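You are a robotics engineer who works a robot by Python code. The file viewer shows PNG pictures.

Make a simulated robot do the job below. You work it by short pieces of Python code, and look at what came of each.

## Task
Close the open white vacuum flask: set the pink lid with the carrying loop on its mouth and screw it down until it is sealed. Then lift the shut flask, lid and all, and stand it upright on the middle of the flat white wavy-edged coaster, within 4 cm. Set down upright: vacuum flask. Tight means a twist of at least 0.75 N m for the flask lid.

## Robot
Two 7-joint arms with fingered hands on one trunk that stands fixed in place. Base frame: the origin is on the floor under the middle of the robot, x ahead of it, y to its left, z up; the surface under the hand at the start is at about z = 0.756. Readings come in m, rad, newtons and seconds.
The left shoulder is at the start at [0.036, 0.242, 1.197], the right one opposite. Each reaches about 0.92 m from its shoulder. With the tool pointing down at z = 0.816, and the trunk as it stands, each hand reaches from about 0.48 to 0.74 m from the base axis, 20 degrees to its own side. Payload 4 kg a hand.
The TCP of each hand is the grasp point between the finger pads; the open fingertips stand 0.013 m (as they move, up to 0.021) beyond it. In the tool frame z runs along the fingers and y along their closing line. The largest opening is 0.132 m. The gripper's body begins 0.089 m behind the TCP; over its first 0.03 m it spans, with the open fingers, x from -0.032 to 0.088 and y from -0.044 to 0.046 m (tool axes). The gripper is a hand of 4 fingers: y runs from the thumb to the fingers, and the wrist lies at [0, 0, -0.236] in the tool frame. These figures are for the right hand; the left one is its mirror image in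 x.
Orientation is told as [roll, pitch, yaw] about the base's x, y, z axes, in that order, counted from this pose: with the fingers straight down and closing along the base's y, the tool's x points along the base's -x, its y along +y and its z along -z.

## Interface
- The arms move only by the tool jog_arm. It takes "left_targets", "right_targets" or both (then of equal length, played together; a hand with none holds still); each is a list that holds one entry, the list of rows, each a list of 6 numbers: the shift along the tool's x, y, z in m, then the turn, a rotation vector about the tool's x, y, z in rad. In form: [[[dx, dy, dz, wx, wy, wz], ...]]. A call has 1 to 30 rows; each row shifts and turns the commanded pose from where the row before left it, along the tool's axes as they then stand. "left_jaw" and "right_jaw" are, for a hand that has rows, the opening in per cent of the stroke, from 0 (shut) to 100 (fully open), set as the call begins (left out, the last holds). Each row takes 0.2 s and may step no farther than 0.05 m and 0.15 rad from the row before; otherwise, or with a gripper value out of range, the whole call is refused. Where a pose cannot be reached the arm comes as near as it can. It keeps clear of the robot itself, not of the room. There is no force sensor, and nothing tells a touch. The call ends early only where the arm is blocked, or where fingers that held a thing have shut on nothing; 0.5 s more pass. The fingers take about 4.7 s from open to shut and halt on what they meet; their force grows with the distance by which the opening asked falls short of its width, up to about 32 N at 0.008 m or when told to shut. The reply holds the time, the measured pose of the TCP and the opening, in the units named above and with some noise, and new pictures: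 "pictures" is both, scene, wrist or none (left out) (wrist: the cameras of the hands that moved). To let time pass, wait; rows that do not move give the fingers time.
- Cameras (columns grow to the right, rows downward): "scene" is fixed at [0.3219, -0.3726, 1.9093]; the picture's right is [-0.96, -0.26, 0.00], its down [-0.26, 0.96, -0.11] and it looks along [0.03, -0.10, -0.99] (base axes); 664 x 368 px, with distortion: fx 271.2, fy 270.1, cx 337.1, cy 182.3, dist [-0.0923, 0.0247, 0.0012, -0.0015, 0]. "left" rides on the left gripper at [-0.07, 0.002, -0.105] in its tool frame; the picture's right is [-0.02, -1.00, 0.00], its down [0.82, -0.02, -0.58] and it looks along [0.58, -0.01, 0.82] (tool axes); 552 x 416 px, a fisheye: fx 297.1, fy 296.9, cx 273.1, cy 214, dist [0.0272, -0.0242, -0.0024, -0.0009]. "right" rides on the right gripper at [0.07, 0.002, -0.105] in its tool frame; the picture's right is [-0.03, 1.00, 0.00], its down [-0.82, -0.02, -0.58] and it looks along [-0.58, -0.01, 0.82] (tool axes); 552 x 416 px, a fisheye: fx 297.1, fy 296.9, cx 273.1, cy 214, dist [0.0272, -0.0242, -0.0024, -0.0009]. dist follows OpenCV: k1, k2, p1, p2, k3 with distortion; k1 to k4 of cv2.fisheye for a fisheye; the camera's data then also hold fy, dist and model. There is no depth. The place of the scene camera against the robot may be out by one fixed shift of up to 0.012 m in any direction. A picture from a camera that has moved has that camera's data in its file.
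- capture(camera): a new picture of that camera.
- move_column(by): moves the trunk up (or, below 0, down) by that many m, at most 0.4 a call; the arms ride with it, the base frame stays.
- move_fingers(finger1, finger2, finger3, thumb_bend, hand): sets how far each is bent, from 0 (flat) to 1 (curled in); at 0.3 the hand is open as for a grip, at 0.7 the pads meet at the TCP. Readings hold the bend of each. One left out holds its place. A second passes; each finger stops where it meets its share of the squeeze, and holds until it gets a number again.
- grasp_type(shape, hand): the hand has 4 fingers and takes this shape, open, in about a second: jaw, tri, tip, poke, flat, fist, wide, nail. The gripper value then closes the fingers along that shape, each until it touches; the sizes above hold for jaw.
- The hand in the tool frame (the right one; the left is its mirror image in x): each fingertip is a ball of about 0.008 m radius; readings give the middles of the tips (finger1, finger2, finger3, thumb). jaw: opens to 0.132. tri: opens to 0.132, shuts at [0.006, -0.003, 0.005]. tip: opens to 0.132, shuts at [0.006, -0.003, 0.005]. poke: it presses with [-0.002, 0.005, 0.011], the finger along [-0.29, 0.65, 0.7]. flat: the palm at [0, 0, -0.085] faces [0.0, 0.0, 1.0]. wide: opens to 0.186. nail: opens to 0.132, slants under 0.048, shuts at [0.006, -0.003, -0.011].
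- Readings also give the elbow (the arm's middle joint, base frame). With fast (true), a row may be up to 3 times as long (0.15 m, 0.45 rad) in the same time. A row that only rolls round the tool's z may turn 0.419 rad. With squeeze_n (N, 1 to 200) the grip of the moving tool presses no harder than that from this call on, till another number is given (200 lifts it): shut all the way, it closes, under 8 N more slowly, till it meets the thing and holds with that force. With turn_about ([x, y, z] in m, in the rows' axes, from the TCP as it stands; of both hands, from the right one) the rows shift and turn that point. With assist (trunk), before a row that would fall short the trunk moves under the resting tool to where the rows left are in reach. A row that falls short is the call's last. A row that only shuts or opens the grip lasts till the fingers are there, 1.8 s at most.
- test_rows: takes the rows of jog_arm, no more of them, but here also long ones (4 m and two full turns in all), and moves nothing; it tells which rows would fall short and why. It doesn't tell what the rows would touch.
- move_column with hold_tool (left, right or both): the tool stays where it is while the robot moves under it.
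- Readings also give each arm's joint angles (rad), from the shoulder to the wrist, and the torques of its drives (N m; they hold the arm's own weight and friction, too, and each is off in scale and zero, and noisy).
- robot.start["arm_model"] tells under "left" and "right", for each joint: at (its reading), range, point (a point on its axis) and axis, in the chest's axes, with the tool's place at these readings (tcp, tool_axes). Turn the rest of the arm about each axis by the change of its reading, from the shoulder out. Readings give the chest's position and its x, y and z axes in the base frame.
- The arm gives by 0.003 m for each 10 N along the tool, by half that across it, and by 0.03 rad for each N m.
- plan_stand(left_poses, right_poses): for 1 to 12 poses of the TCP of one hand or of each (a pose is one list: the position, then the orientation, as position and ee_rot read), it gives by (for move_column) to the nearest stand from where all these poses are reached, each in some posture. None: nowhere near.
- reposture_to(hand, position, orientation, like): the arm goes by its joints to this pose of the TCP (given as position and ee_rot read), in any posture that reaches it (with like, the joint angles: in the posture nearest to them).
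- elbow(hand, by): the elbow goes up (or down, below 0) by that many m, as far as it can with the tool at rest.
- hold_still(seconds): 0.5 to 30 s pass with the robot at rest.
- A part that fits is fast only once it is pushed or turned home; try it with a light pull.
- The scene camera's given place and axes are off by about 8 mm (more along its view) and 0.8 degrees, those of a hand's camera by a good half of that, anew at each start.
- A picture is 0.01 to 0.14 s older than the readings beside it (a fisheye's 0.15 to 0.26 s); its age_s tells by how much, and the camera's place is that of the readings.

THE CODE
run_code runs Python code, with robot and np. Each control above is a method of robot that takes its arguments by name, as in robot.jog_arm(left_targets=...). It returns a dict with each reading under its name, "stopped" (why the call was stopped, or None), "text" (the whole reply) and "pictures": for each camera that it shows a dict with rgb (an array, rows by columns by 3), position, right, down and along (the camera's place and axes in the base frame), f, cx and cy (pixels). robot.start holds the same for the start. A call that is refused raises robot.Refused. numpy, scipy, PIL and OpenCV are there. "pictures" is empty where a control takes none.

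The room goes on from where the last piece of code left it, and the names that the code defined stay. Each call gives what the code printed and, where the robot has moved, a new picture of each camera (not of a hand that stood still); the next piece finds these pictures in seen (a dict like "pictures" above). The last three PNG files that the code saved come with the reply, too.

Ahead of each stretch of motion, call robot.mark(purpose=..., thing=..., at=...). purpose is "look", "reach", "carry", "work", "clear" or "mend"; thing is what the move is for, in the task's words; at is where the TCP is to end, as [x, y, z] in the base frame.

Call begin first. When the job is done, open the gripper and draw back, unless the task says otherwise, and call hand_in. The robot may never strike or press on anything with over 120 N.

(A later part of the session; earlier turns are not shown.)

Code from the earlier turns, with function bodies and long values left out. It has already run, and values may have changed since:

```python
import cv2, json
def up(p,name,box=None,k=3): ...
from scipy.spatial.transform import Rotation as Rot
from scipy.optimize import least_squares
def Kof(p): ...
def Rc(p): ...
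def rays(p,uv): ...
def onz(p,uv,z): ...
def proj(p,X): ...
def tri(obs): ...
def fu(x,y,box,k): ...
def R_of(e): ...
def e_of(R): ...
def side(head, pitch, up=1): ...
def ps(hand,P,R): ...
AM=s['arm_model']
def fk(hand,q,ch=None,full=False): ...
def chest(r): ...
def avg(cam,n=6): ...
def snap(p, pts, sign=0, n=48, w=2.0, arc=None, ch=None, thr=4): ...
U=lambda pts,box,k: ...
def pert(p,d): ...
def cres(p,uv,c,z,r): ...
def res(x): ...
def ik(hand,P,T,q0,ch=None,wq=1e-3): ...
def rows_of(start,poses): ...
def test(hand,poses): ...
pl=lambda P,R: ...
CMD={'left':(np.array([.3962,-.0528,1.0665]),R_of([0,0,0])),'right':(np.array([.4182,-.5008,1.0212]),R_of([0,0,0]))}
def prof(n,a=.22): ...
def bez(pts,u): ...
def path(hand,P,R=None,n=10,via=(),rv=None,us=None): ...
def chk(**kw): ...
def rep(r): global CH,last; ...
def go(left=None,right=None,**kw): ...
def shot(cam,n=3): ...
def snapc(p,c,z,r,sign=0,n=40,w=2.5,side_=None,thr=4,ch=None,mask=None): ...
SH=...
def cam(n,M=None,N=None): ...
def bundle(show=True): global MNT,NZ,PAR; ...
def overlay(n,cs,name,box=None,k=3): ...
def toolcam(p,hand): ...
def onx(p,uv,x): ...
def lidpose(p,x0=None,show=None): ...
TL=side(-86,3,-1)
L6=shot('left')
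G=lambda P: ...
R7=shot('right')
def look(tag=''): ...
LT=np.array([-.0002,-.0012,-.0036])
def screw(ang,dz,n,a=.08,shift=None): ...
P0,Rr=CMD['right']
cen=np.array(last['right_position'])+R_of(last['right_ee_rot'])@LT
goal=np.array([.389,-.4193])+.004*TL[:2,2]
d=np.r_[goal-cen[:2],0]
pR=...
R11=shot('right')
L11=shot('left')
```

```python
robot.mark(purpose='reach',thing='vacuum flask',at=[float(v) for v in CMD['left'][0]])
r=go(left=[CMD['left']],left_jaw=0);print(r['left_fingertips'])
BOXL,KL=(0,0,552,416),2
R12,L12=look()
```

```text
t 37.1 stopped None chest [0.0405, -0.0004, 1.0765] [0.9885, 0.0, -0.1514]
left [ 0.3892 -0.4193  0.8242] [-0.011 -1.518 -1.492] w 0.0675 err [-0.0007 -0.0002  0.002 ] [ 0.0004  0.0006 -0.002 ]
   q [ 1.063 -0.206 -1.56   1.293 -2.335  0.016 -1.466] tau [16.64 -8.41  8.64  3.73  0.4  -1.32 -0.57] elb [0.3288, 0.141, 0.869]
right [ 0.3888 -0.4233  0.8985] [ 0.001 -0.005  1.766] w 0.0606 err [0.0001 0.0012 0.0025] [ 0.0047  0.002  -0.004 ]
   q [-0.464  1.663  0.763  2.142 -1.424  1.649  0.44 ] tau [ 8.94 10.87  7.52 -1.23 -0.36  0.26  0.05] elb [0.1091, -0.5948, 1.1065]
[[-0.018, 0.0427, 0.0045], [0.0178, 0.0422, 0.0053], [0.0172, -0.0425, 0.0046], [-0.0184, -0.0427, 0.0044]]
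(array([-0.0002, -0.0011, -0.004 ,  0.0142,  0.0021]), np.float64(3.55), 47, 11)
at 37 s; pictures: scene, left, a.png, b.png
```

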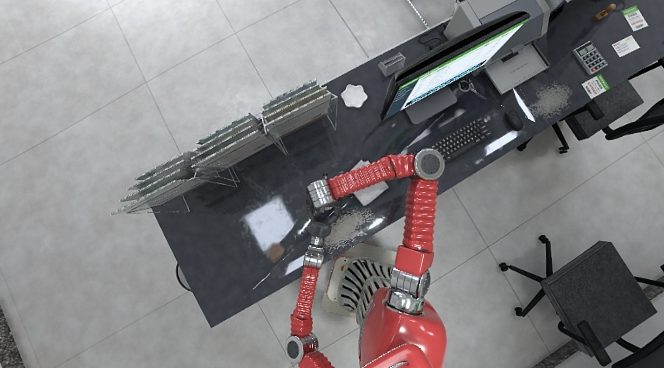

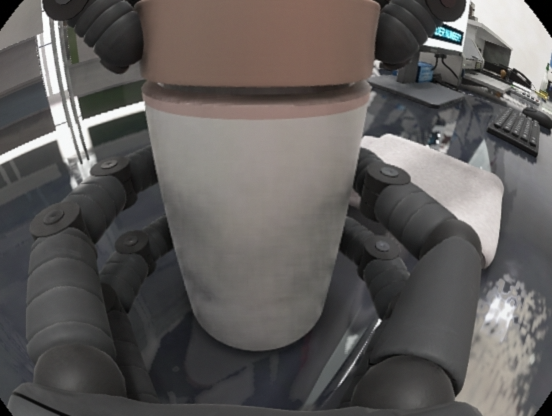

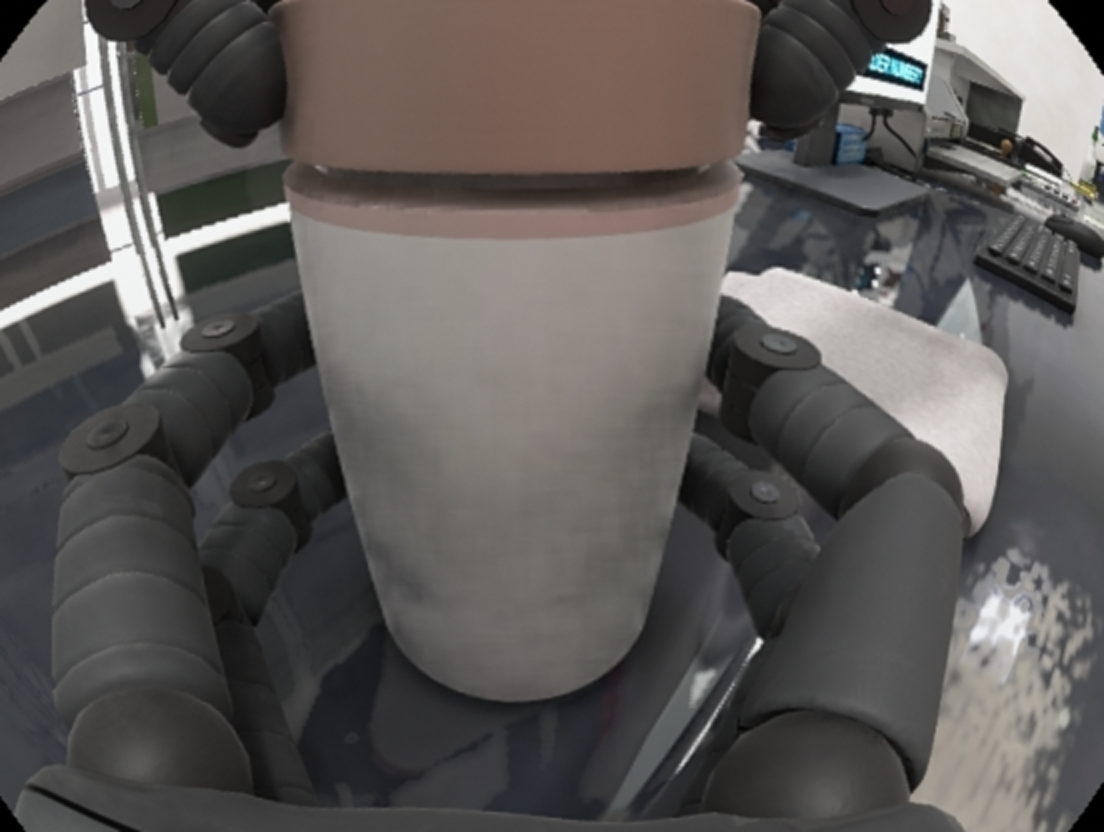

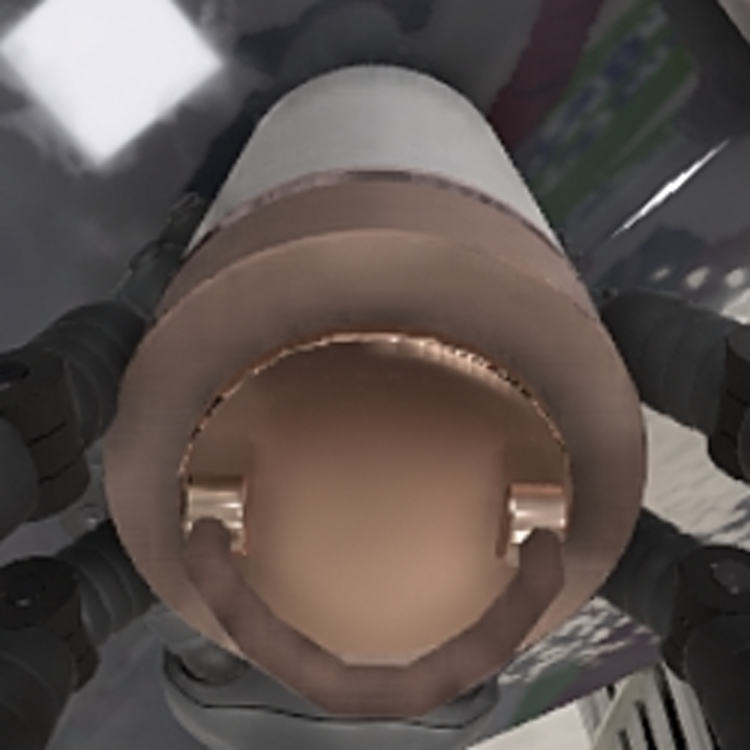

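```python
robot.mark(purpose='work',thing='pink lid with the carrying loop',at=[float(v) for v in CMD['right'][0]])
def turn(a,n=None):
    n=n or int(np.ceil(abs(a)/.145));r=go(right=screw(a,-.003*a/(2*np.pi),n,a=1e-3));return r
for a in(1.3,.58,.58):
    r=turn(a)
    if abs(r['right_joint torques'][6])>.4 or r['stopped']:break
R13,L13=look()
```

```text
t 39.4 stopped None chest [0.0406, -0.0003, 1.0765] [0.9885, 0.0, -0.1515]
left [ 0.3904 -0.4185  0.822 ] [-0.014 -1.52  -1.492] w 0.0675 err [ 0.0005  0.0006 -0.0002] [-0.0016  0.0006 -0.005 ]
   q [ 1.065 -0.204 -1.562  1.293 -2.334  0.01  -1.464] tau [15.81 -9.8   9.14  3.78  0.28 -1.82 -0.58] elb [0.3268, 0.1417, 0.8689]
right [ 0.3885 -0.4211  0.8975] [ 0.001 -0.002  0.469] w 0.0604 err [-0.0006  0.0019  0.0021] [ 0.0018 -0.0013 -0.001 ]
   q [-0.4    1.676  0.688  2.145 -1.422  1.632  1.744] tau [ 8.37 11.41  7.33 -1.52 -0.38  0.47  0.08] elb [0.1089, -0.5924, 1.1101]
t 40.7 stopped None chest [0.0405, -0.0003, 1.0766] [0.9885, 0.0, -0.1514]
left [ 0.3903 -0.4186  0.8219] [-0.051 -1.519 -1.457] w 0.0675 err [ 0.0004  0.0005 -0.0003] [-0.0008  0.0026 -0.0069]
   q [ 1.066 -0.204 -1.562  1.293 -2.334  0.012 -1.464] tau [ 15.79 -10.23   9.15   4.26   0.15  -1.8   -0.61] elb [0.3268, 0.1417, 0.8689]
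right [ 0.3889 -0.4212  0.897 ] [ 0.005  0.001 -0.111] w 0.0604 err [-0.0008  0.0016  0.0019] [ 0.0051  0.0004 -0.001 ]
   q [-0.438  1.67   0.728  2.143 -1.424  1.635  2.32 ] tau [ 8.55 11.31  7.08 -1.42 -0.22  0.25  0.07] elb [0.1107, -0.5928, 1.1076]
t 42.0 stopped None chest [0.0405, -0.0004, 1.0766] [0.9885, 0.0, -0.1514]
left [ 0.3906 -0.4187  0.8222] [-0.09  -1.516 -1.418] w 0.0675 err [0.0007 0.0004 0.    ] [ 0.0019  0.0051 -0.0069]
   q [ 1.066 -0.204 -1.562  1.293 -2.332  0.014 -1.463] tau [ 15.54 -10.56   8.66   4.57   0.1   -1.67  -0.74] elb [0.3303, 0.1383, 0.8658]
right [ 0.3902 -0.4223  0.8968] [ 0.004  0.005 -0.691] w 0.0604 err [-0.0002  0.0007  0.002 ] [ 0.0063  0.0013 -0.001 ]
   q [-0.408  1.677  0.695  2.14  -1.421  1.628  2.899] tau [ 7.99 12.46  7.85 -1.95 -0.48 -0.23  0.04] elb [0.1099, -0.5918, 1.1098]
(array([-0.0003, -0.0012, -0.0039,  0.0076,  0.0009]), np.float64(3.9), 52, 4)
at 42 s; pictures: scene, right, left, a.png, b.png
```

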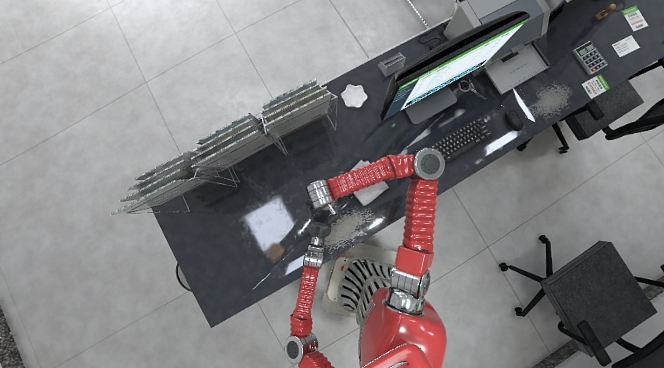

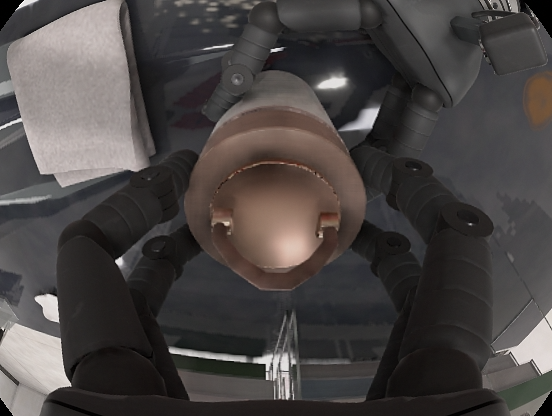

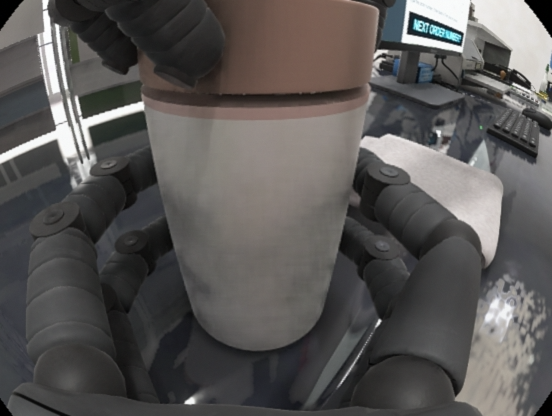

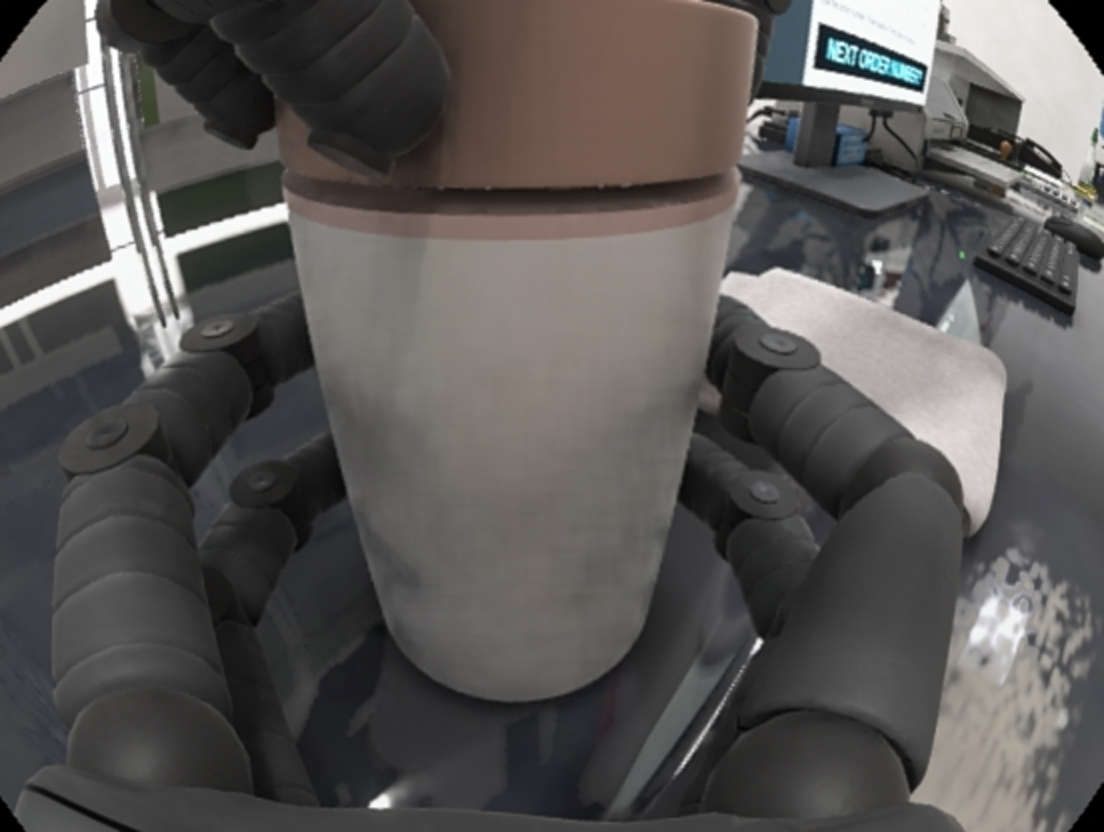

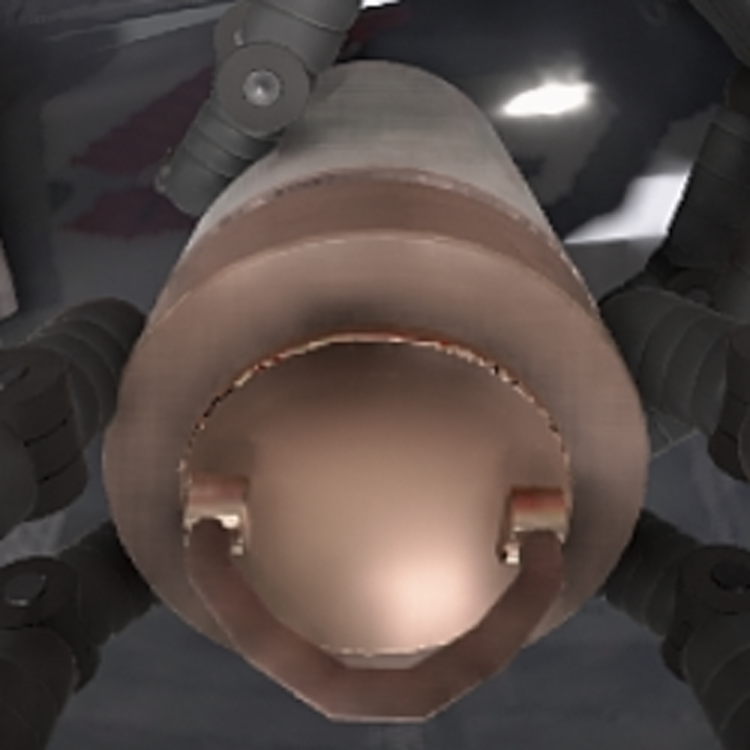

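```python
r=go(right=[CMD['right']],right_jaw=62)
if r['right_gripper_width']>.077:
    P0,R0_=CMD['right']
    r=go(right=[(P0,R0_@Rot.from_rotvec([0,0,-4.6*u]).as_matrix()) for u in prof(14,.15)])
R14,L14=look()
```

```text
t 43.6 stopped None chest [0.0405, -0.0004, 1.0766] [0.9885, 0.0, -0.1514]
left [ 0.3903 -0.4184  0.822 ] [-0.023 -1.52  -1.48 ] w 0.0675 err [ 0.0004  0.0007 -0.0002] [-0.0017  0.0011 -0.002 ]
   q [ 1.061 -0.204 -1.557  1.295 -2.337  0.017 -1.468] tau [15.8  -9.99  8.87  3.88  0.28 -1.79 -0.63] elb [0.3257, 0.1421, 0.8654]
right [ 0.39   -0.4207  0.8958] [ 0.005  0.002 -0.689] w 0.0812 err [-0.0004  0.0023  0.001 ] [ 0.0051 -0.0016  0.001 ]
   q [-0.41   1.679  0.693  2.14  -1.422  1.625  2.897] tau [ 7.45 11.98  7.07 -1.27  0.08 -0.04  0.07] elb [0.1107, -0.5901, 1.1123]
t 46.9 stopped None chest [0.0405, -0.0005, 1.0767] [0.9885, 0.0, -0.1513]
left [ 0.3903 -0.4185  0.8219] [-0.024 -1.52  -1.48 ] w 0.0675 err [ 0.0004  0.0006 -0.0003] [-0.0017  0.0011 -0.003 ]
   q [ 1.061 -0.204 -1.557  1.295 -2.337  0.016 -1.468] tau [ 16.21 -10.17   9.4    4.33   0.28  -1.74  -0.54] elb [0.3257, 0.1421, 0.8654]
right [ 0.3897 -0.4208  0.8959] [-0.001 -0.004 -2.372] w 0.0812 err [-0.0007  0.0022  0.0011] [-0.0021  0.0036  0.0012]
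   q [-0.49   1.674  0.778  2.14  -1.429  1.639 -1.7  ] tau [ 8.78 10.79  7.29 -1.37 -0.2   0.03  0.  ] elb [0.113, -0.5904, 1.1058]
(array([ 0.0003, -0.002 , -0.0054, -0.0082,  0.0493]), np.float64(4.89), 40, 3)
at 47 s; pictures: scene, right, left, a.png, b.png
```

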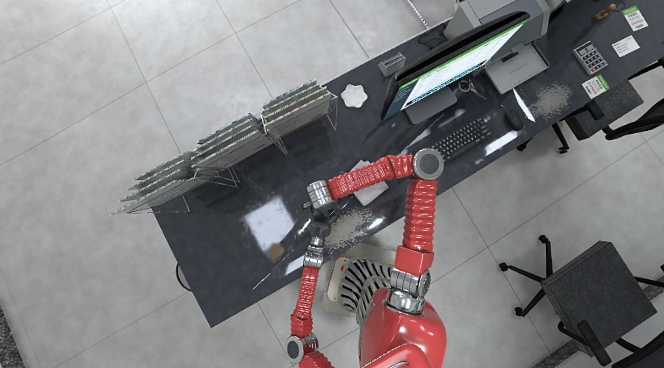

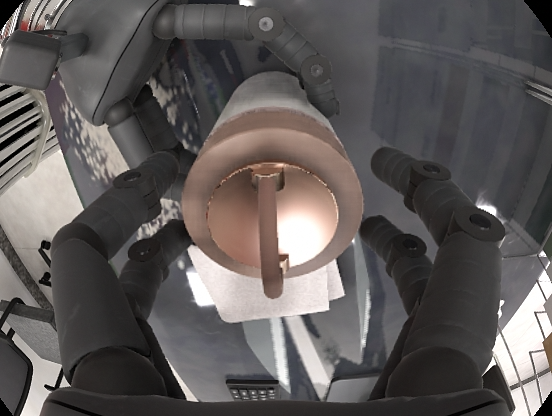

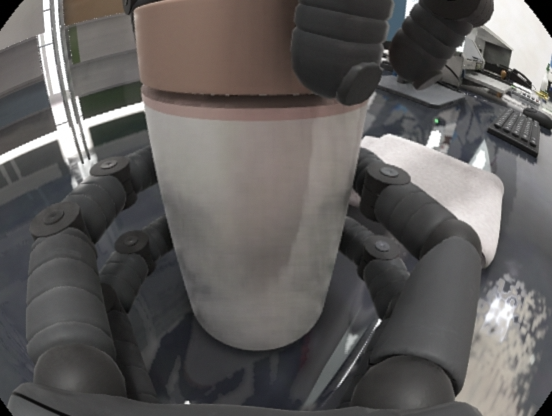

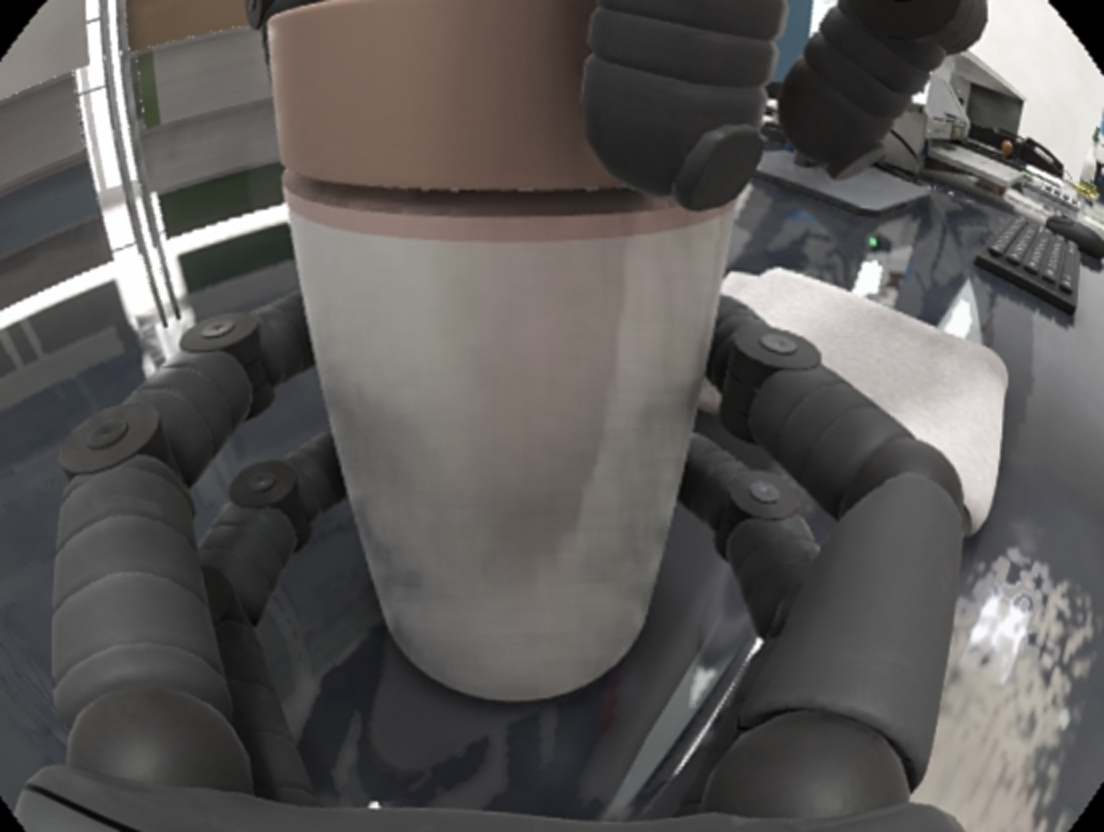

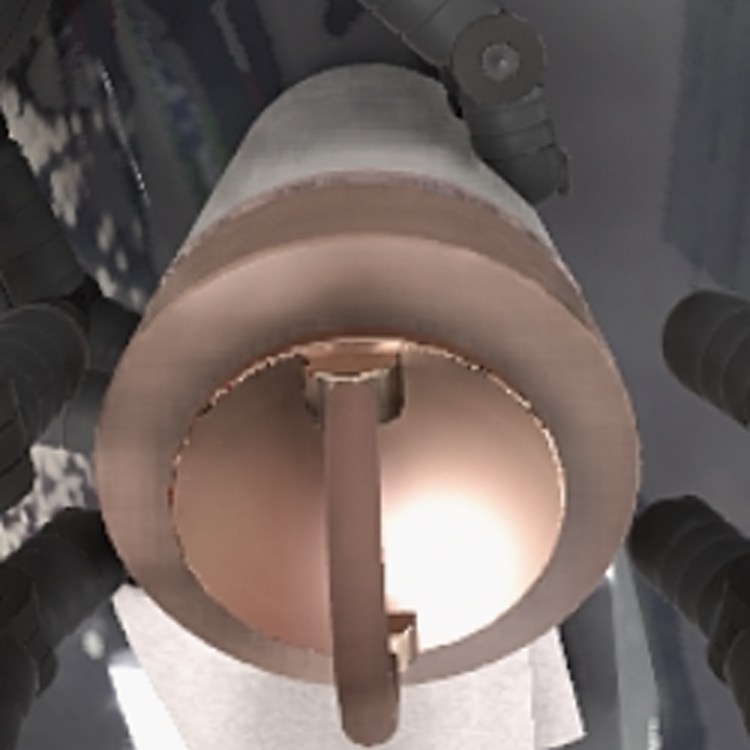

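```python
P0,R0_=CMD['right'];P1=P0+R0_@[.0003,-.0008,0]
r=go(right=[(P1,R0_)]*3,right_jaw=0)
LT=np.array([-.0002,-.0008,-.005])
import io,contextlib
def brief(r):
    R=R_of(r['right_ee_rot']);print('t',r['t'],r['stopped'],'q7',r['right_joint angles'][6],'tau',r['right_joint torques'][4:],'w',r['right_gripper_width'],r['left_gripper_width'],'err',np.array(r['right_position'])-CMD['right'][0],Rot.from_matrix(R@CMD['right'][1].T).as_rotvec(),'L',np.array(r['left_position'])-CMD['left'][0],Rot.from_matrix(R_of(r['left_ee_rot'])@CMD['left'][1].T).as_rotvec())
def qturn(a,n=None):
    with contextlib.redirect_stdout(io.StringIO()):r=turn(a,n)
    brief(r);return r
if r['right_gripper_width']<.066:
    for a in[.725]+[.435]*8:
        r=qturn(a)
        if abs(r['right_joint torques'][6])>.25 or r['stopped']:break
R15,L15=look()
```

```text
t 48.6 stopped None chest [0.0405, -0.0004, 1.0767] [0.9885, 0.0, -0.1513]
left [ 0.3904 -0.4185  0.8223] [-0.066 -1.52  -1.439] w 0.0677 err [0.0005 0.0006 0.0001] [-0.0019  0.0032 -0.0039]
   q [ 1.066 -0.204 -1.562  1.293 -2.332  0.014 -1.464] tau [ 16.2  -10.49   8.15   3.8    0.28  -1.42  -0.68] elb [0.3257, 0.1403, 0.8665]
right [ 0.3892 -0.4216  0.8963] [ 0.001 -0.004 -2.373] w 0.0595 err [-0.0009  0.0006  0.0015] [-0.0035  0.0022  0.0002]
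   q [-0.49   1.67   0.777  2.143 -1.431  1.641 -1.698] tau [ 8.9  11.13  7.84 -1.35 -0.24 -0.09  0.08] elb [0.1081, -0.5929, 1.1087]
t 50.2 None q7 -0.967 tau [0.18, -0.19, 0.07] w 0.0594 0.0677 err [-0.0004  0.0012  0.0006] [ 0.0001 -0.002  -0.0048] L [0.0003 0.0009 0.0001] [-0.0026  0.0003 -0.005 ]
t 51.2 None q7 -0.531 tau [-0.07, 0.13, 0.11] w 0.0594 0.0677 err [-0.0002  0.001  -0.0007] [-0.0035  0.0047 -0.007 ] L [ 0.0002  0.0005 -0.0003] [ 0.0013  0.0012 -0.003 ]
t 52.3 None q7 -0.115 tau [-0.07, -0.28, 0.79] w 0.0596 0.0677 err [0.0001 0.0015 0.0015] [-0.0006  0.0021  0.016 ] L [-0.0014  0.0013  0.0011] [ 0.0014  0.0005 -0.021 ]
(array([-0.    , -0.0007, -0.0059,  0.0104,  0.0244]), np.float64(7.8), 53, 9)
at 52 s; pictures: scene, right, a.png, b.png
```

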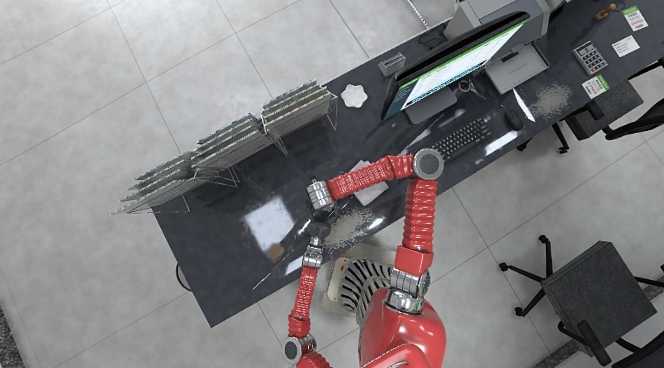

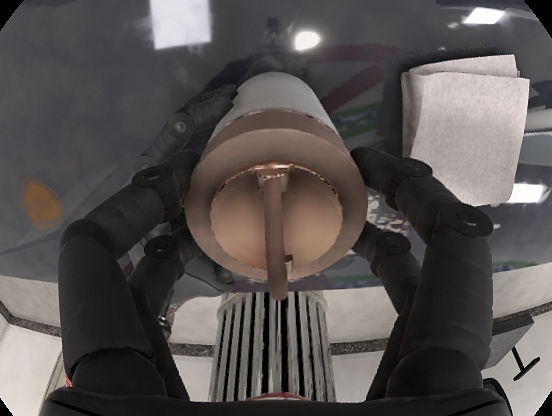

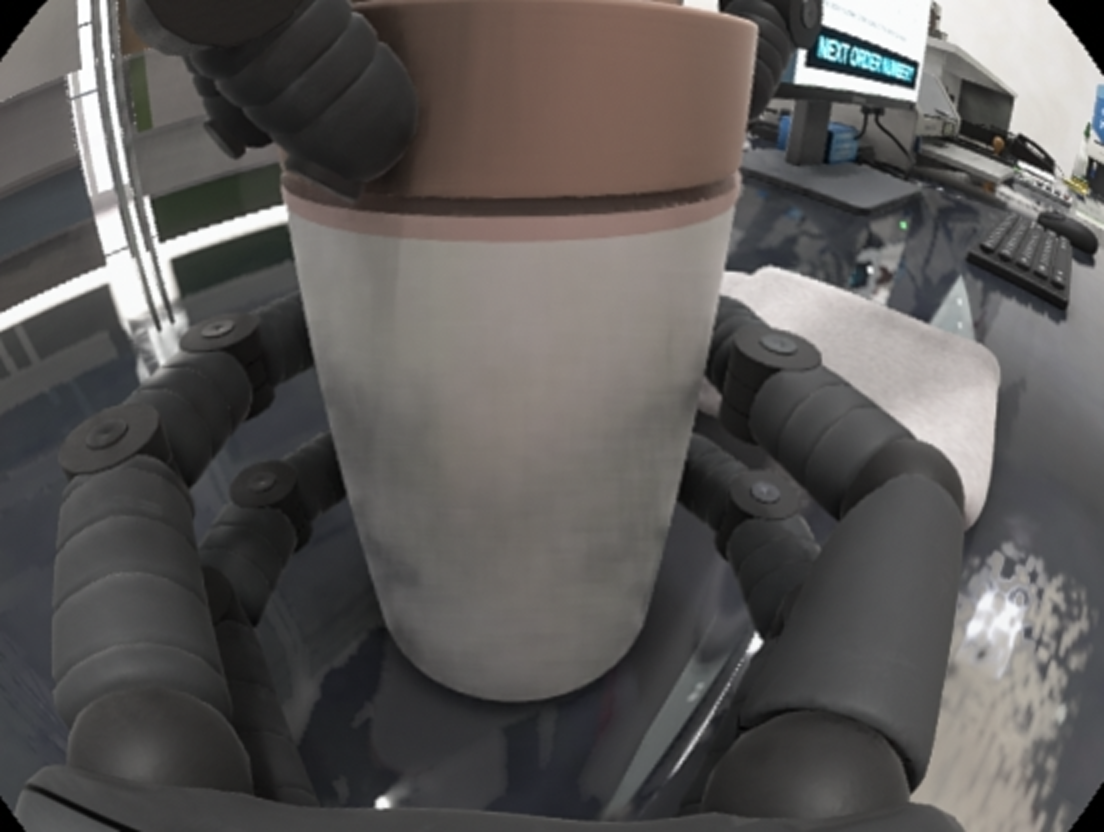

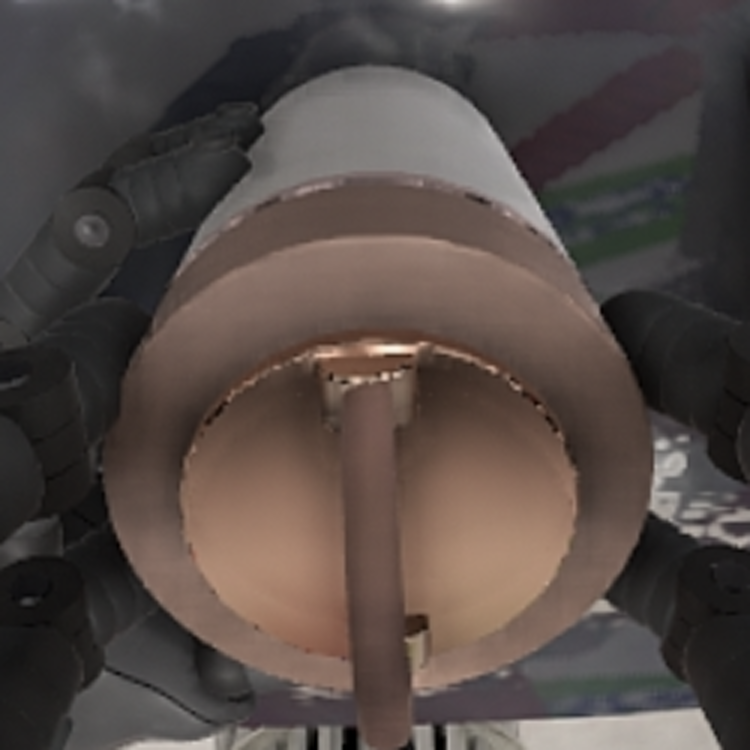

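```python
for i in range(3):
    r=qturn(.09)
    if r['right_joint torques'][6]>1.15 or r['stopped']:break
R16,L16=look()
```

```text
t 53.0 None q7 -0.04 tau [-0.45, -0.43, 1.17] w 0.0598 0.0675 err [0.0003 0.0014 0.0011] [0.0008 0.0006 0.031 ] L [-0.0015  0.0016  0.0006] [ 0.0024  0.0012 -0.032 ]
(array([ 0.0001, -0.0007, -0.0062,  0.009 ,  0.0324]), np.float64(7.34), 56, 8)
at 53 s; pictures: scene, right, a.png, b.png
```

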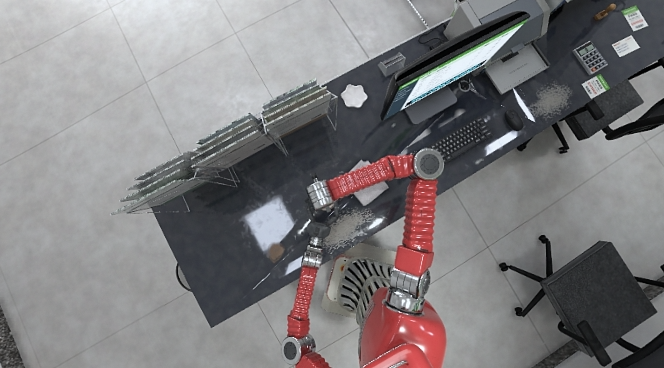

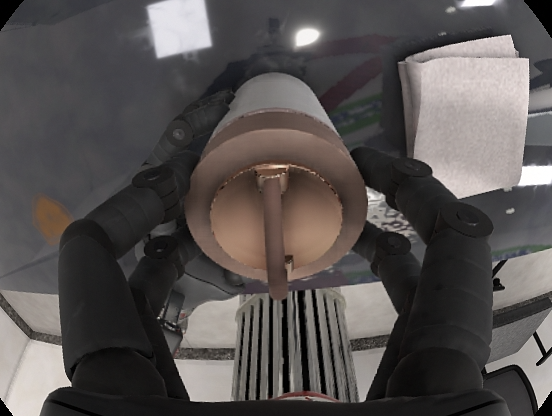

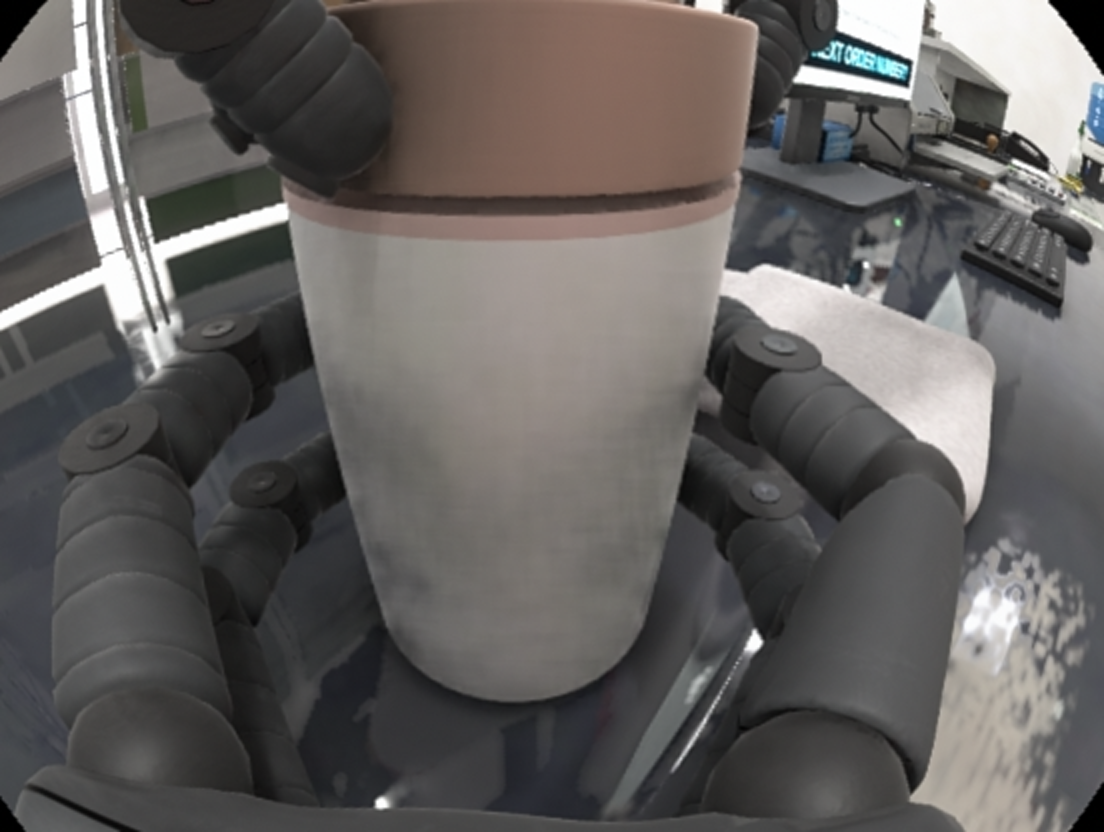

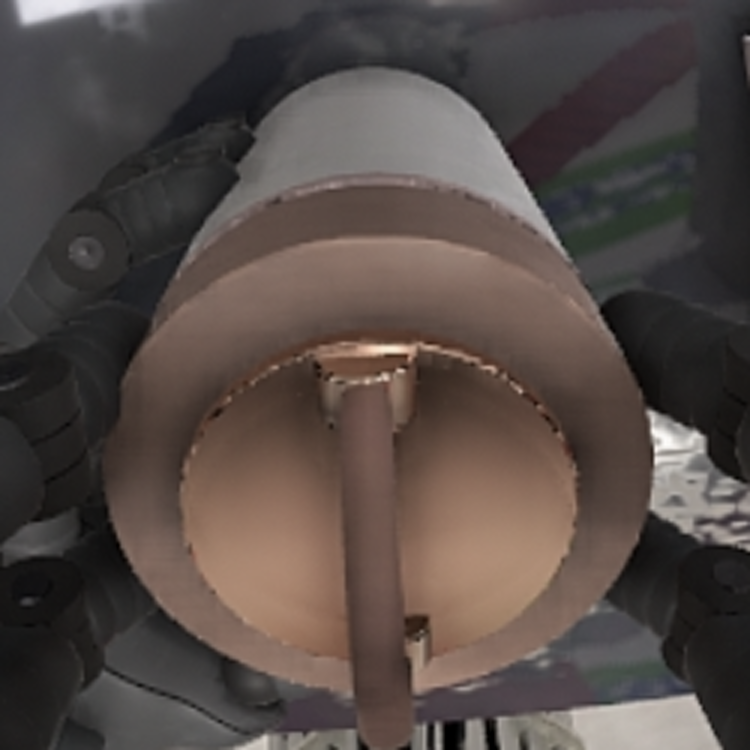

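```python
def blob(p,seed,thr):
    g=p['rgb'].mean(2);m=(g>thr).astype(np.uint8);m=cv2.morphologyEx(m,cv2.MORPH_OPEN,np.ones((3,3),np.uint8));n_,lab=cv2.connectedComponents(m)
    c=max(cv2.findContours((lab==lab[seed[1],seed[0]]).astype(np.uint8),cv2.RETR_EXTERNAL,cv2.CHAIN_APPROX_NONE)[0],key=len);return c.reshape(-1,2)
def cent(p,c,z):
    X=onz(p,c,z)[:,:2].astype(np.float32)*1000;m=cv2.moments(X);return np.round([m['m10']/m['m00'],m['m01']/m['m00'],np.sqrt(m['m00']/np.pi)],1)
for n_,seed,thr in(('S1',(354,96),140),('R6',(224,353),170),('R7',(240,349),170)):
    c=blob(SH[n_][1],seed,thr);print(n_,[cent(cam(n_),c,z) for z in(.757,.762,.767,.772)])
Sc=cam('S1')
print('mon bl',tri([(Sc,fu(460,497,(290,20),5)),(cam('L2'),fu(722,188,(150,30),4)),(cam('L6'),fu(741,96,(0,0),2))]))
print('mon back',tri([(Sc,fu(453,488,(290,20),5)),(cam('L2'),fu(714,180,(150,30),4)),(cam('L6'),fu(729,88,(0,0),2))]))
print('acr',tri([(Sc,fu(228,550,(290,20),5)),(cam('R1'),(104,114)),(cam('R6'),fu(516,614,(0,0),2))]))
d=rays(cam('R6'),fu(504,795,(0,0),2))[0];o=cam('R6')['position'];print([ (o+d*(y-o[1])/d[1]).round(3) for y in(-.72,-.73,-.74)])
up(L6,'a.png',(240,20,400,120),7);up(R7,'b.png',(170,290,350,416),6)
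q=np.array(last['right_joint angles'])
F3=np.array([.3897,-.4225])
for hd in(-55,-70):
  for pt in(15,22,30):
    q1=q.copy()
    for u in np.linspace(0,1,8):q1,e=ik('right',np.r_[F3,.895-.065*u],side(-53+(hd+53)*u,90+(pt-90)*u,1),q1)
    q2=q1.copy()
    for u in np.linspace(0,1,10):q2,e2=ik('right',np.r_[F3+[0,-.485*u],.85],side(hd+(-72-hd)*u,pt,1),q2)
    print(hd,pt,q1.round(2),round(e,4),fk('right',q1,full=True)[2][3].round(2),q2.round(2),round(e2,4),fk('right',q2,full=True)[2][3].round(2))
```

```text
S1 [array([ 396.8, -913.2,   52.6]), array([ 396.4, -910.9,   52.4]), array([ 396.1, -908.6,   52.2]), array([ 395.8, -906.3,   52. ])]
R6 [array([ 391.9, -924.9,   54.7]), array([ 391.6, -915. ,   53.8]), array([ 391.2, -905. ,   52.8]), array([ 390.9, -895. ,   51.9])]
R7 [array([ 383.1, -925.3,   50.3]), array([ 384.1, -915.9,   49.3]), array([ 385. , -906.5,   48.4]), array([ 386. , -897. ,   47.4])]
mon bl (array([ 0.2536, -0.8003,  0.8544]), [array([ 0.2, -0.1]), array([-1.1,  0.3]), array([ 1.5, -0.4])])
mon back (array([ 0.2611, -0.8047,  0.8588]), [array([ 0.2, -0.1]), array([-1.8,  0.2]), array([ 2.6, -0.1])])
acr (array([ 0.4325, -0.7353,  0.7586]), [array([0.4, 0. ]), array([ 0.3, -0.2]), array([1.2, 0.3])])
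[array([ 0.426, -0.72 ,  0.916]), array([ 0.427, -0.73 ,  0.912]), array([ 0.429, -0.74 ,  0.909])]
-55 15 [-1.04  2.56  0.3   2.5  -2.47  2.    1.5 ] 0.0139 [ 0.35 -0.43  1.16] [-0.99  2.46 -0.76  1.49 -2.85  0.74  1.89] 0.0 [ 0.31 -0.48  1.16]
-55 22 [-1.05  2.49  0.38  2.5  -2.46  2.    1.41] 0.0125 [ 0.34 -0.45  1.15] [-0.52  2.15 -0.61  1.48 -2.81  0.7   1.2 ] 0.0 [ 0.19 -0.55  1.2 ]
-55 30 [-1.12  2.19  0.64  2.5  -2.53  2.    1.06] 0.0199 [ 0.28 -0.52  1.12] [-1.12  1.4   1.03  1.45 -2.69  0.94 -0.08] 0.0 [ 0.03 -0.6   1.05]
-70 15 [-1.05  2.56  0.45  2.4  -2.17  2.    1.54] 0.0138 [ 0.35 -0.43  1.16] [-0.81  2.31 -0.65  1.49 -2.85  0.8   1.6 ] 0.0001 [ 0.26 -0.52  1.18]
-70 22 [-1.05  2.49  0.5   2.42 -2.18  2.    1.48] 0.0 [ 0.34 -0.44  1.15] [-0.41  2.07 -0.59  1.48 -2.8   0.74  1.05] 0.0 [ 0.17 -0.56  1.19]
-70 30 [-1.06  2.28  0.65  2.45 -2.25  2.    1.28] 0.0 [ 0.3  -0.5   1.14] [-0.13  1.96 -0.62  1.45 -2.57  0.66  0.6 ] 0.0 [ 0.12 -0.58  1.18]
at 53 s; pictures: a.png, b.png
```

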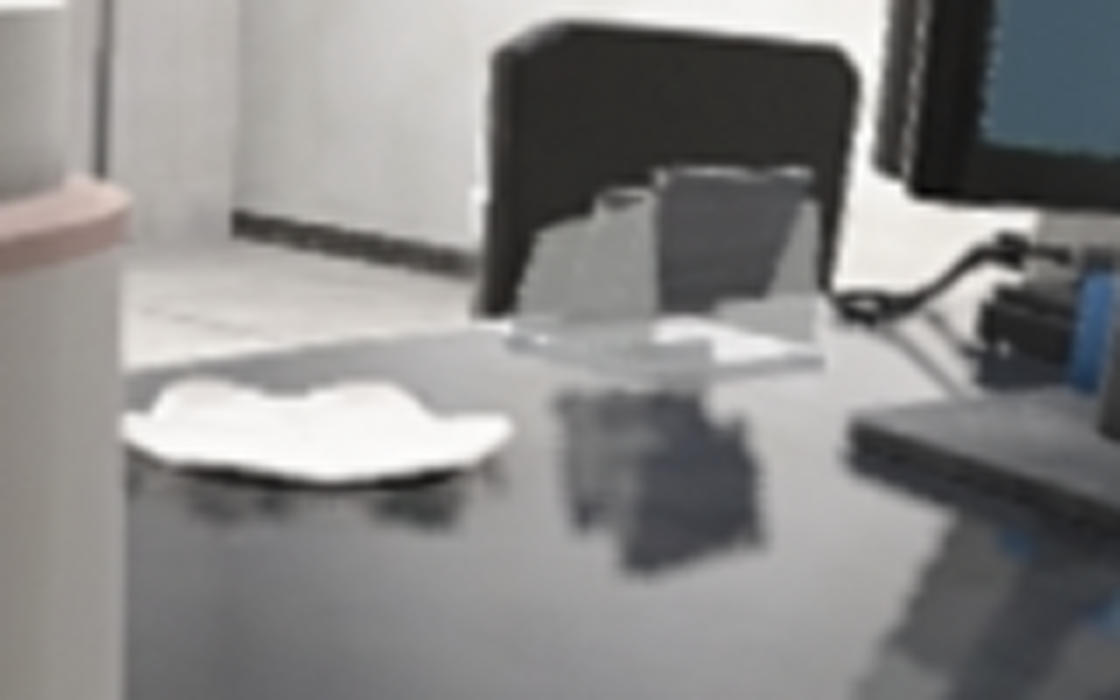

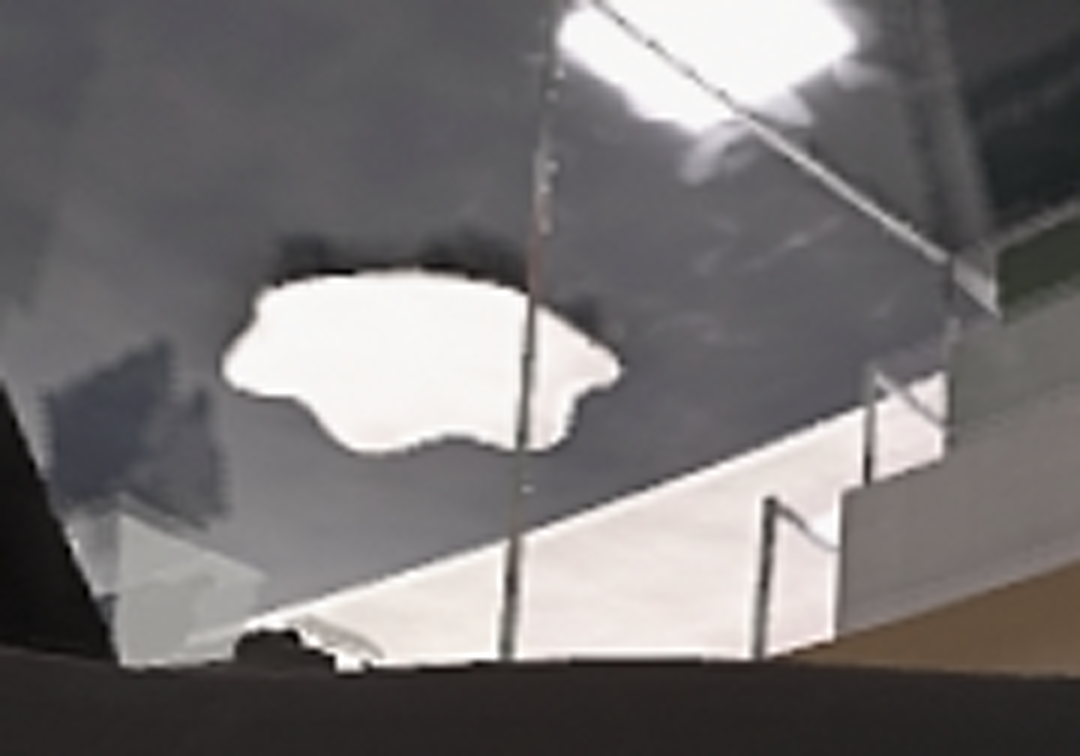

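```python
rg=np.array(AM['right']['range'])
def ikm(P,T,q0,ch=None,m=.35):
    def f(q):
        p,t=fk('right',q,ch);mm=np.minimum(q-rg[:,0],rg[:,1]-q)
        return np.r_[p-P,.2*Rot.from_matrix(t@T.T).as_rotvec(),3e-4*(q-q0),3e-3*np.maximum(0,m-mm)]
    so=least_squares(f,np.clip(q0,rg[:,0]+.011,rg[:,1]-.011),bounds=(rg[:,0]+.01,rg[:,1]-.01));q=so.x
    return q,np.linalg.norm(so.fun[:6]),np.minimum(q-rg[:,0],rg[:,1]-q).min()
for hd in(-95,-85,-75,0,15,30,45):
  for pt in(20,35,50):
    q1=q.copy();mn=9
    for u in np.linspace(0.25,1,4):q1,e,m_=ikm(np.r_[F3,.895-.06*u],side(-53+(hd+53)*u,90+(pt-90)*u,1),q1);mn=min(mn,m_)
    print(hd,pt,q1.round(2),round(e,4),round(m_,2),round(mn,2),fk('right',q1,full=True)[2][[3,5]].round(2).tolist())
for pt in(20,35,45,50):
    q2,e,m_=ikm(np.array([.393,-.909,.85]),side(-72,pt,1),np.array([-0.41,2.07,-0.59,1.48,-2.8,0.74,1.05]));print(pt,q2.round(2),round(e,4),round(m_,2),fk('right',q2,full=True)[2][[3,5]].round(2).tolist())
```

```text
-95 20 [-1.08  2.56  0.61  2.13 -1.75  2.    1.56] 0.0008 0.01 0.01 [[0.36, -0.42, 1.15], [0.41, -0.2, 0.92]]
-95 35 [-0.9   2.45  0.57  2.21 -1.74  1.78  1.45] 0.0 0.11 0.11 [[0.32, -0.45, 1.19], [0.41, -0.23, 0.97]]
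-95 50 [-0.79  2.23  0.61  2.25 -1.75  1.67  1.29] 0.0 0.26 0.18 [[0.26, -0.51, 1.19], [0.4, -0.27, 1.02]]
-85 20 [-1.06  2.56  0.57  2.25 -1.89  1.99  1.55] 0.0 0.01 0.01 [[0.35, -0.42, 1.16], [0.37, -0.2, 0.92]]
-85 35 [-0.88  2.42  0.55  2.32 -1.88  1.78  1.41] 0.0 0.14 0.09 [[0.31, -0.46, 1.19], [0.37, -0.23, 0.97]]
-85 50 [-0.76  2.19  0.58  2.34 -1.87  1.66  1.19] 0.0 0.17 0.13 [[0.25, -0.52, 1.19], [0.38, -0.27, 1.02]]
-75 20 [-1.04  2.56  0.5   2.36 -2.05  1.99  1.54] 0.0 0.01 0.01 [[0.35, -0.43, 1.16], [0.33, -0.21, 0.92]]
-75 35 [-0.86  2.39  0.5   2.42 -2.05  1.78  1.35] 0.0 0.09 0.03 [[0.3, -0.47, 1.19], [0.34, -0.24, 0.97]]
-75 50 [-0.74  2.12  0.57  2.42 -2.01  1.66  1.07] 0.0 0.09 0.09 [[0.23, -0.53, 1.18], [0.35, -0.28, 1.02]]
0 20 [-0.52  0.27  0.72  2.5  -2.19  0.78 -1.83] 0.0076 0.01 0.01 [[-0.13, -0.36, 0.8], [0.17, -0.43, 0.91]]
0 35 [-0.82  0.81  0.82  2.5  -2.28  0.79 -1.23] 0.0186 0.01 0.01 [[-0.12, -0.51, 0.93], [0.2, -0.45, 0.96]]
0 50 [-0.83  1.07  0.93  2.5  -2.14  1.11 -1.03] 0.01 0.01 0.01 [[-0.05, -0.56, 0.98], [0.25, -0.43, 1.02]]
15 20 [-0.8   0.62  0.78  2.39 -1.73  0.51 -2.05] 0.0 0.12 0.01 [[-0.15, -0.47, 0.9], [0.18, -0.48, 0.92]]
15 35 [-0.8   0.78  0.88  2.45 -1.94  0.8  -1.66] 0.0 0.06 0.01 [[-0.12, -0.51, 0.92], [0.2, -0.47, 0.97]]
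15 50 [-0.66  0.94  0.88  2.44 -1.93  1.17 -1.48] 0.0 0.07 0.02 [[-0.06, -0.54, 0.93], [0.24, -0.46, 1.02]]
30 20 [-0.51  0.53  0.85  2.22 -1.4   1.   -2.45] 0.0 0.29 0.01 [[-0.11, -0.44, 0.83], [0.2, -0.53, 0.92]]
30 35 [-0.57  0.72  0.88  2.29 -1.59  1.07 -2.13] 0.0 0.22 0.01 [[-0.09, -0.49, 0.87], [0.22, -0.52, 0.97]]
30 50 [-0.57  0.93  0.87  2.32 -1.7   1.24 -1.87] 0.0 0.19 0.07 [[-0.05, -0.54, 0.92], [0.26, -0.5, 1.02]]
45 20 [-0.42  0.65  0.82  2.04 -1.2   1.21 -2.65] 0.0 0.35 0.01 [[-0.07, -0.47, 0.84], [0.23, -0.58, 0.92]]
45 35 [-0.42  0.77  0.83  2.13 -1.4   1.3  -2.4 ] 0.0 0.39 0.03 [[-0.05, -0.5, 0.86], [0.25, -0.56, 0.97]]
45 50 [-0.48  0.97  0.83  2.19 -1.51  1.34 -2.18] 0.0 0.33 0.11 [[-0.03, -0.55, 0.92], [0.28, -0.53, 1.02]]
20 [-0.53  2.13 -0.58  1.47 -2.83  0.75  1.19] 0.0 0.04 [[0.19, -0.55, 1.19], [0.32, -0.7, 0.93]]
35 [-0.49  2.22 -0.67  1.39 -2.48  0.36  0.94] 0.0 0.35 [[0.2, -0.54, 1.22], [0.33, -0.72, 0.99]]
45 [-0.15  1.98 -0.55  1.28 -1.83  0.53 -0.11] 0.0 0.59 [[0.12, -0.57, 1.19], [0.34, -0.75, 1.02]]
50 [ 0.02  1.85 -0.47  1.2  -1.76  0.71 -0.41] 0.0 0.72 [[0.1, -0.59, 1.15], [0.35, -0.76, 1.03]]
at 53 s; pictures: none, as the robot has not moved
```

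```python
P0=CMD['left'][0]
pL=[CMD['left']]*7+path('left',[.372,-.14,.855],TL,n=16,via=[P0-.15*TL[:,2]],us=prof(16,.4))
t_=robot.test_rows(left_targets=[rows_of(CMD['left'],pL)])['text'];print(t_)
if 'every row' in t_:
    robot.mark(purpose='clear',thing='vacuum flask',at=[.372,-.14,.855])
    r=go(left=pL,left_jaw=100)
    R17,L17=look()
    cen=np.array(r['right_position'])+R_of(r['right_ee_rot'])@lidpose(R17)[0][:3];print(cen)
```

```text
every row is in reach
left fingertips at the last pose, as now bent (base frame): [[0.414, -0.143, 0.874], [0.414, -0.141, 0.838], [0.33, -0.147, 0.838], [0.33, -0.149, 0.874]]
t 59.7 stopped None chest [0.0415, 0.0, 1.0756] [0.9883, 0.0, -0.1523]
left [ 0.3715 -0.1398  0.8549] [-0.024 -1.52  -1.48 ] w 0.1319 err [-0.0005  0.0002 -0.0001] [-0.0017  0.0011 -0.003 ]
   q [ 1.101  0.613 -1.552  2.114 -2.258  0.023 -1.494] tau [15.21 -1.66  7.77  3.02  0.32 -1.17 -0.61] elb [0.3088, 0.4236, 0.8965]
right [ 0.3881 -0.4218  0.8938] [-0.001 -0.002  2.222] w 0.0597 err [-0.0008  0.0006 -0.0002] [ 0.0022  0.0004 -0.003 ]
   q [-0.464  1.669  0.752  2.147 -1.429  1.639 -0.007] tau [ 9.69 11.87  7.89 -1.28 -0.13  0.04  0.04] elb [0.1118, -0.5934, 1.1043]
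(array([ 0.0002, -0.0007, -0.0061,  0.0102,  0.0375]), np.float64(6.54), 49, 8)
[ 0.3888 -0.4215  0.8999]
at 60 s; pictures: scene, left, a.png, b.png
```

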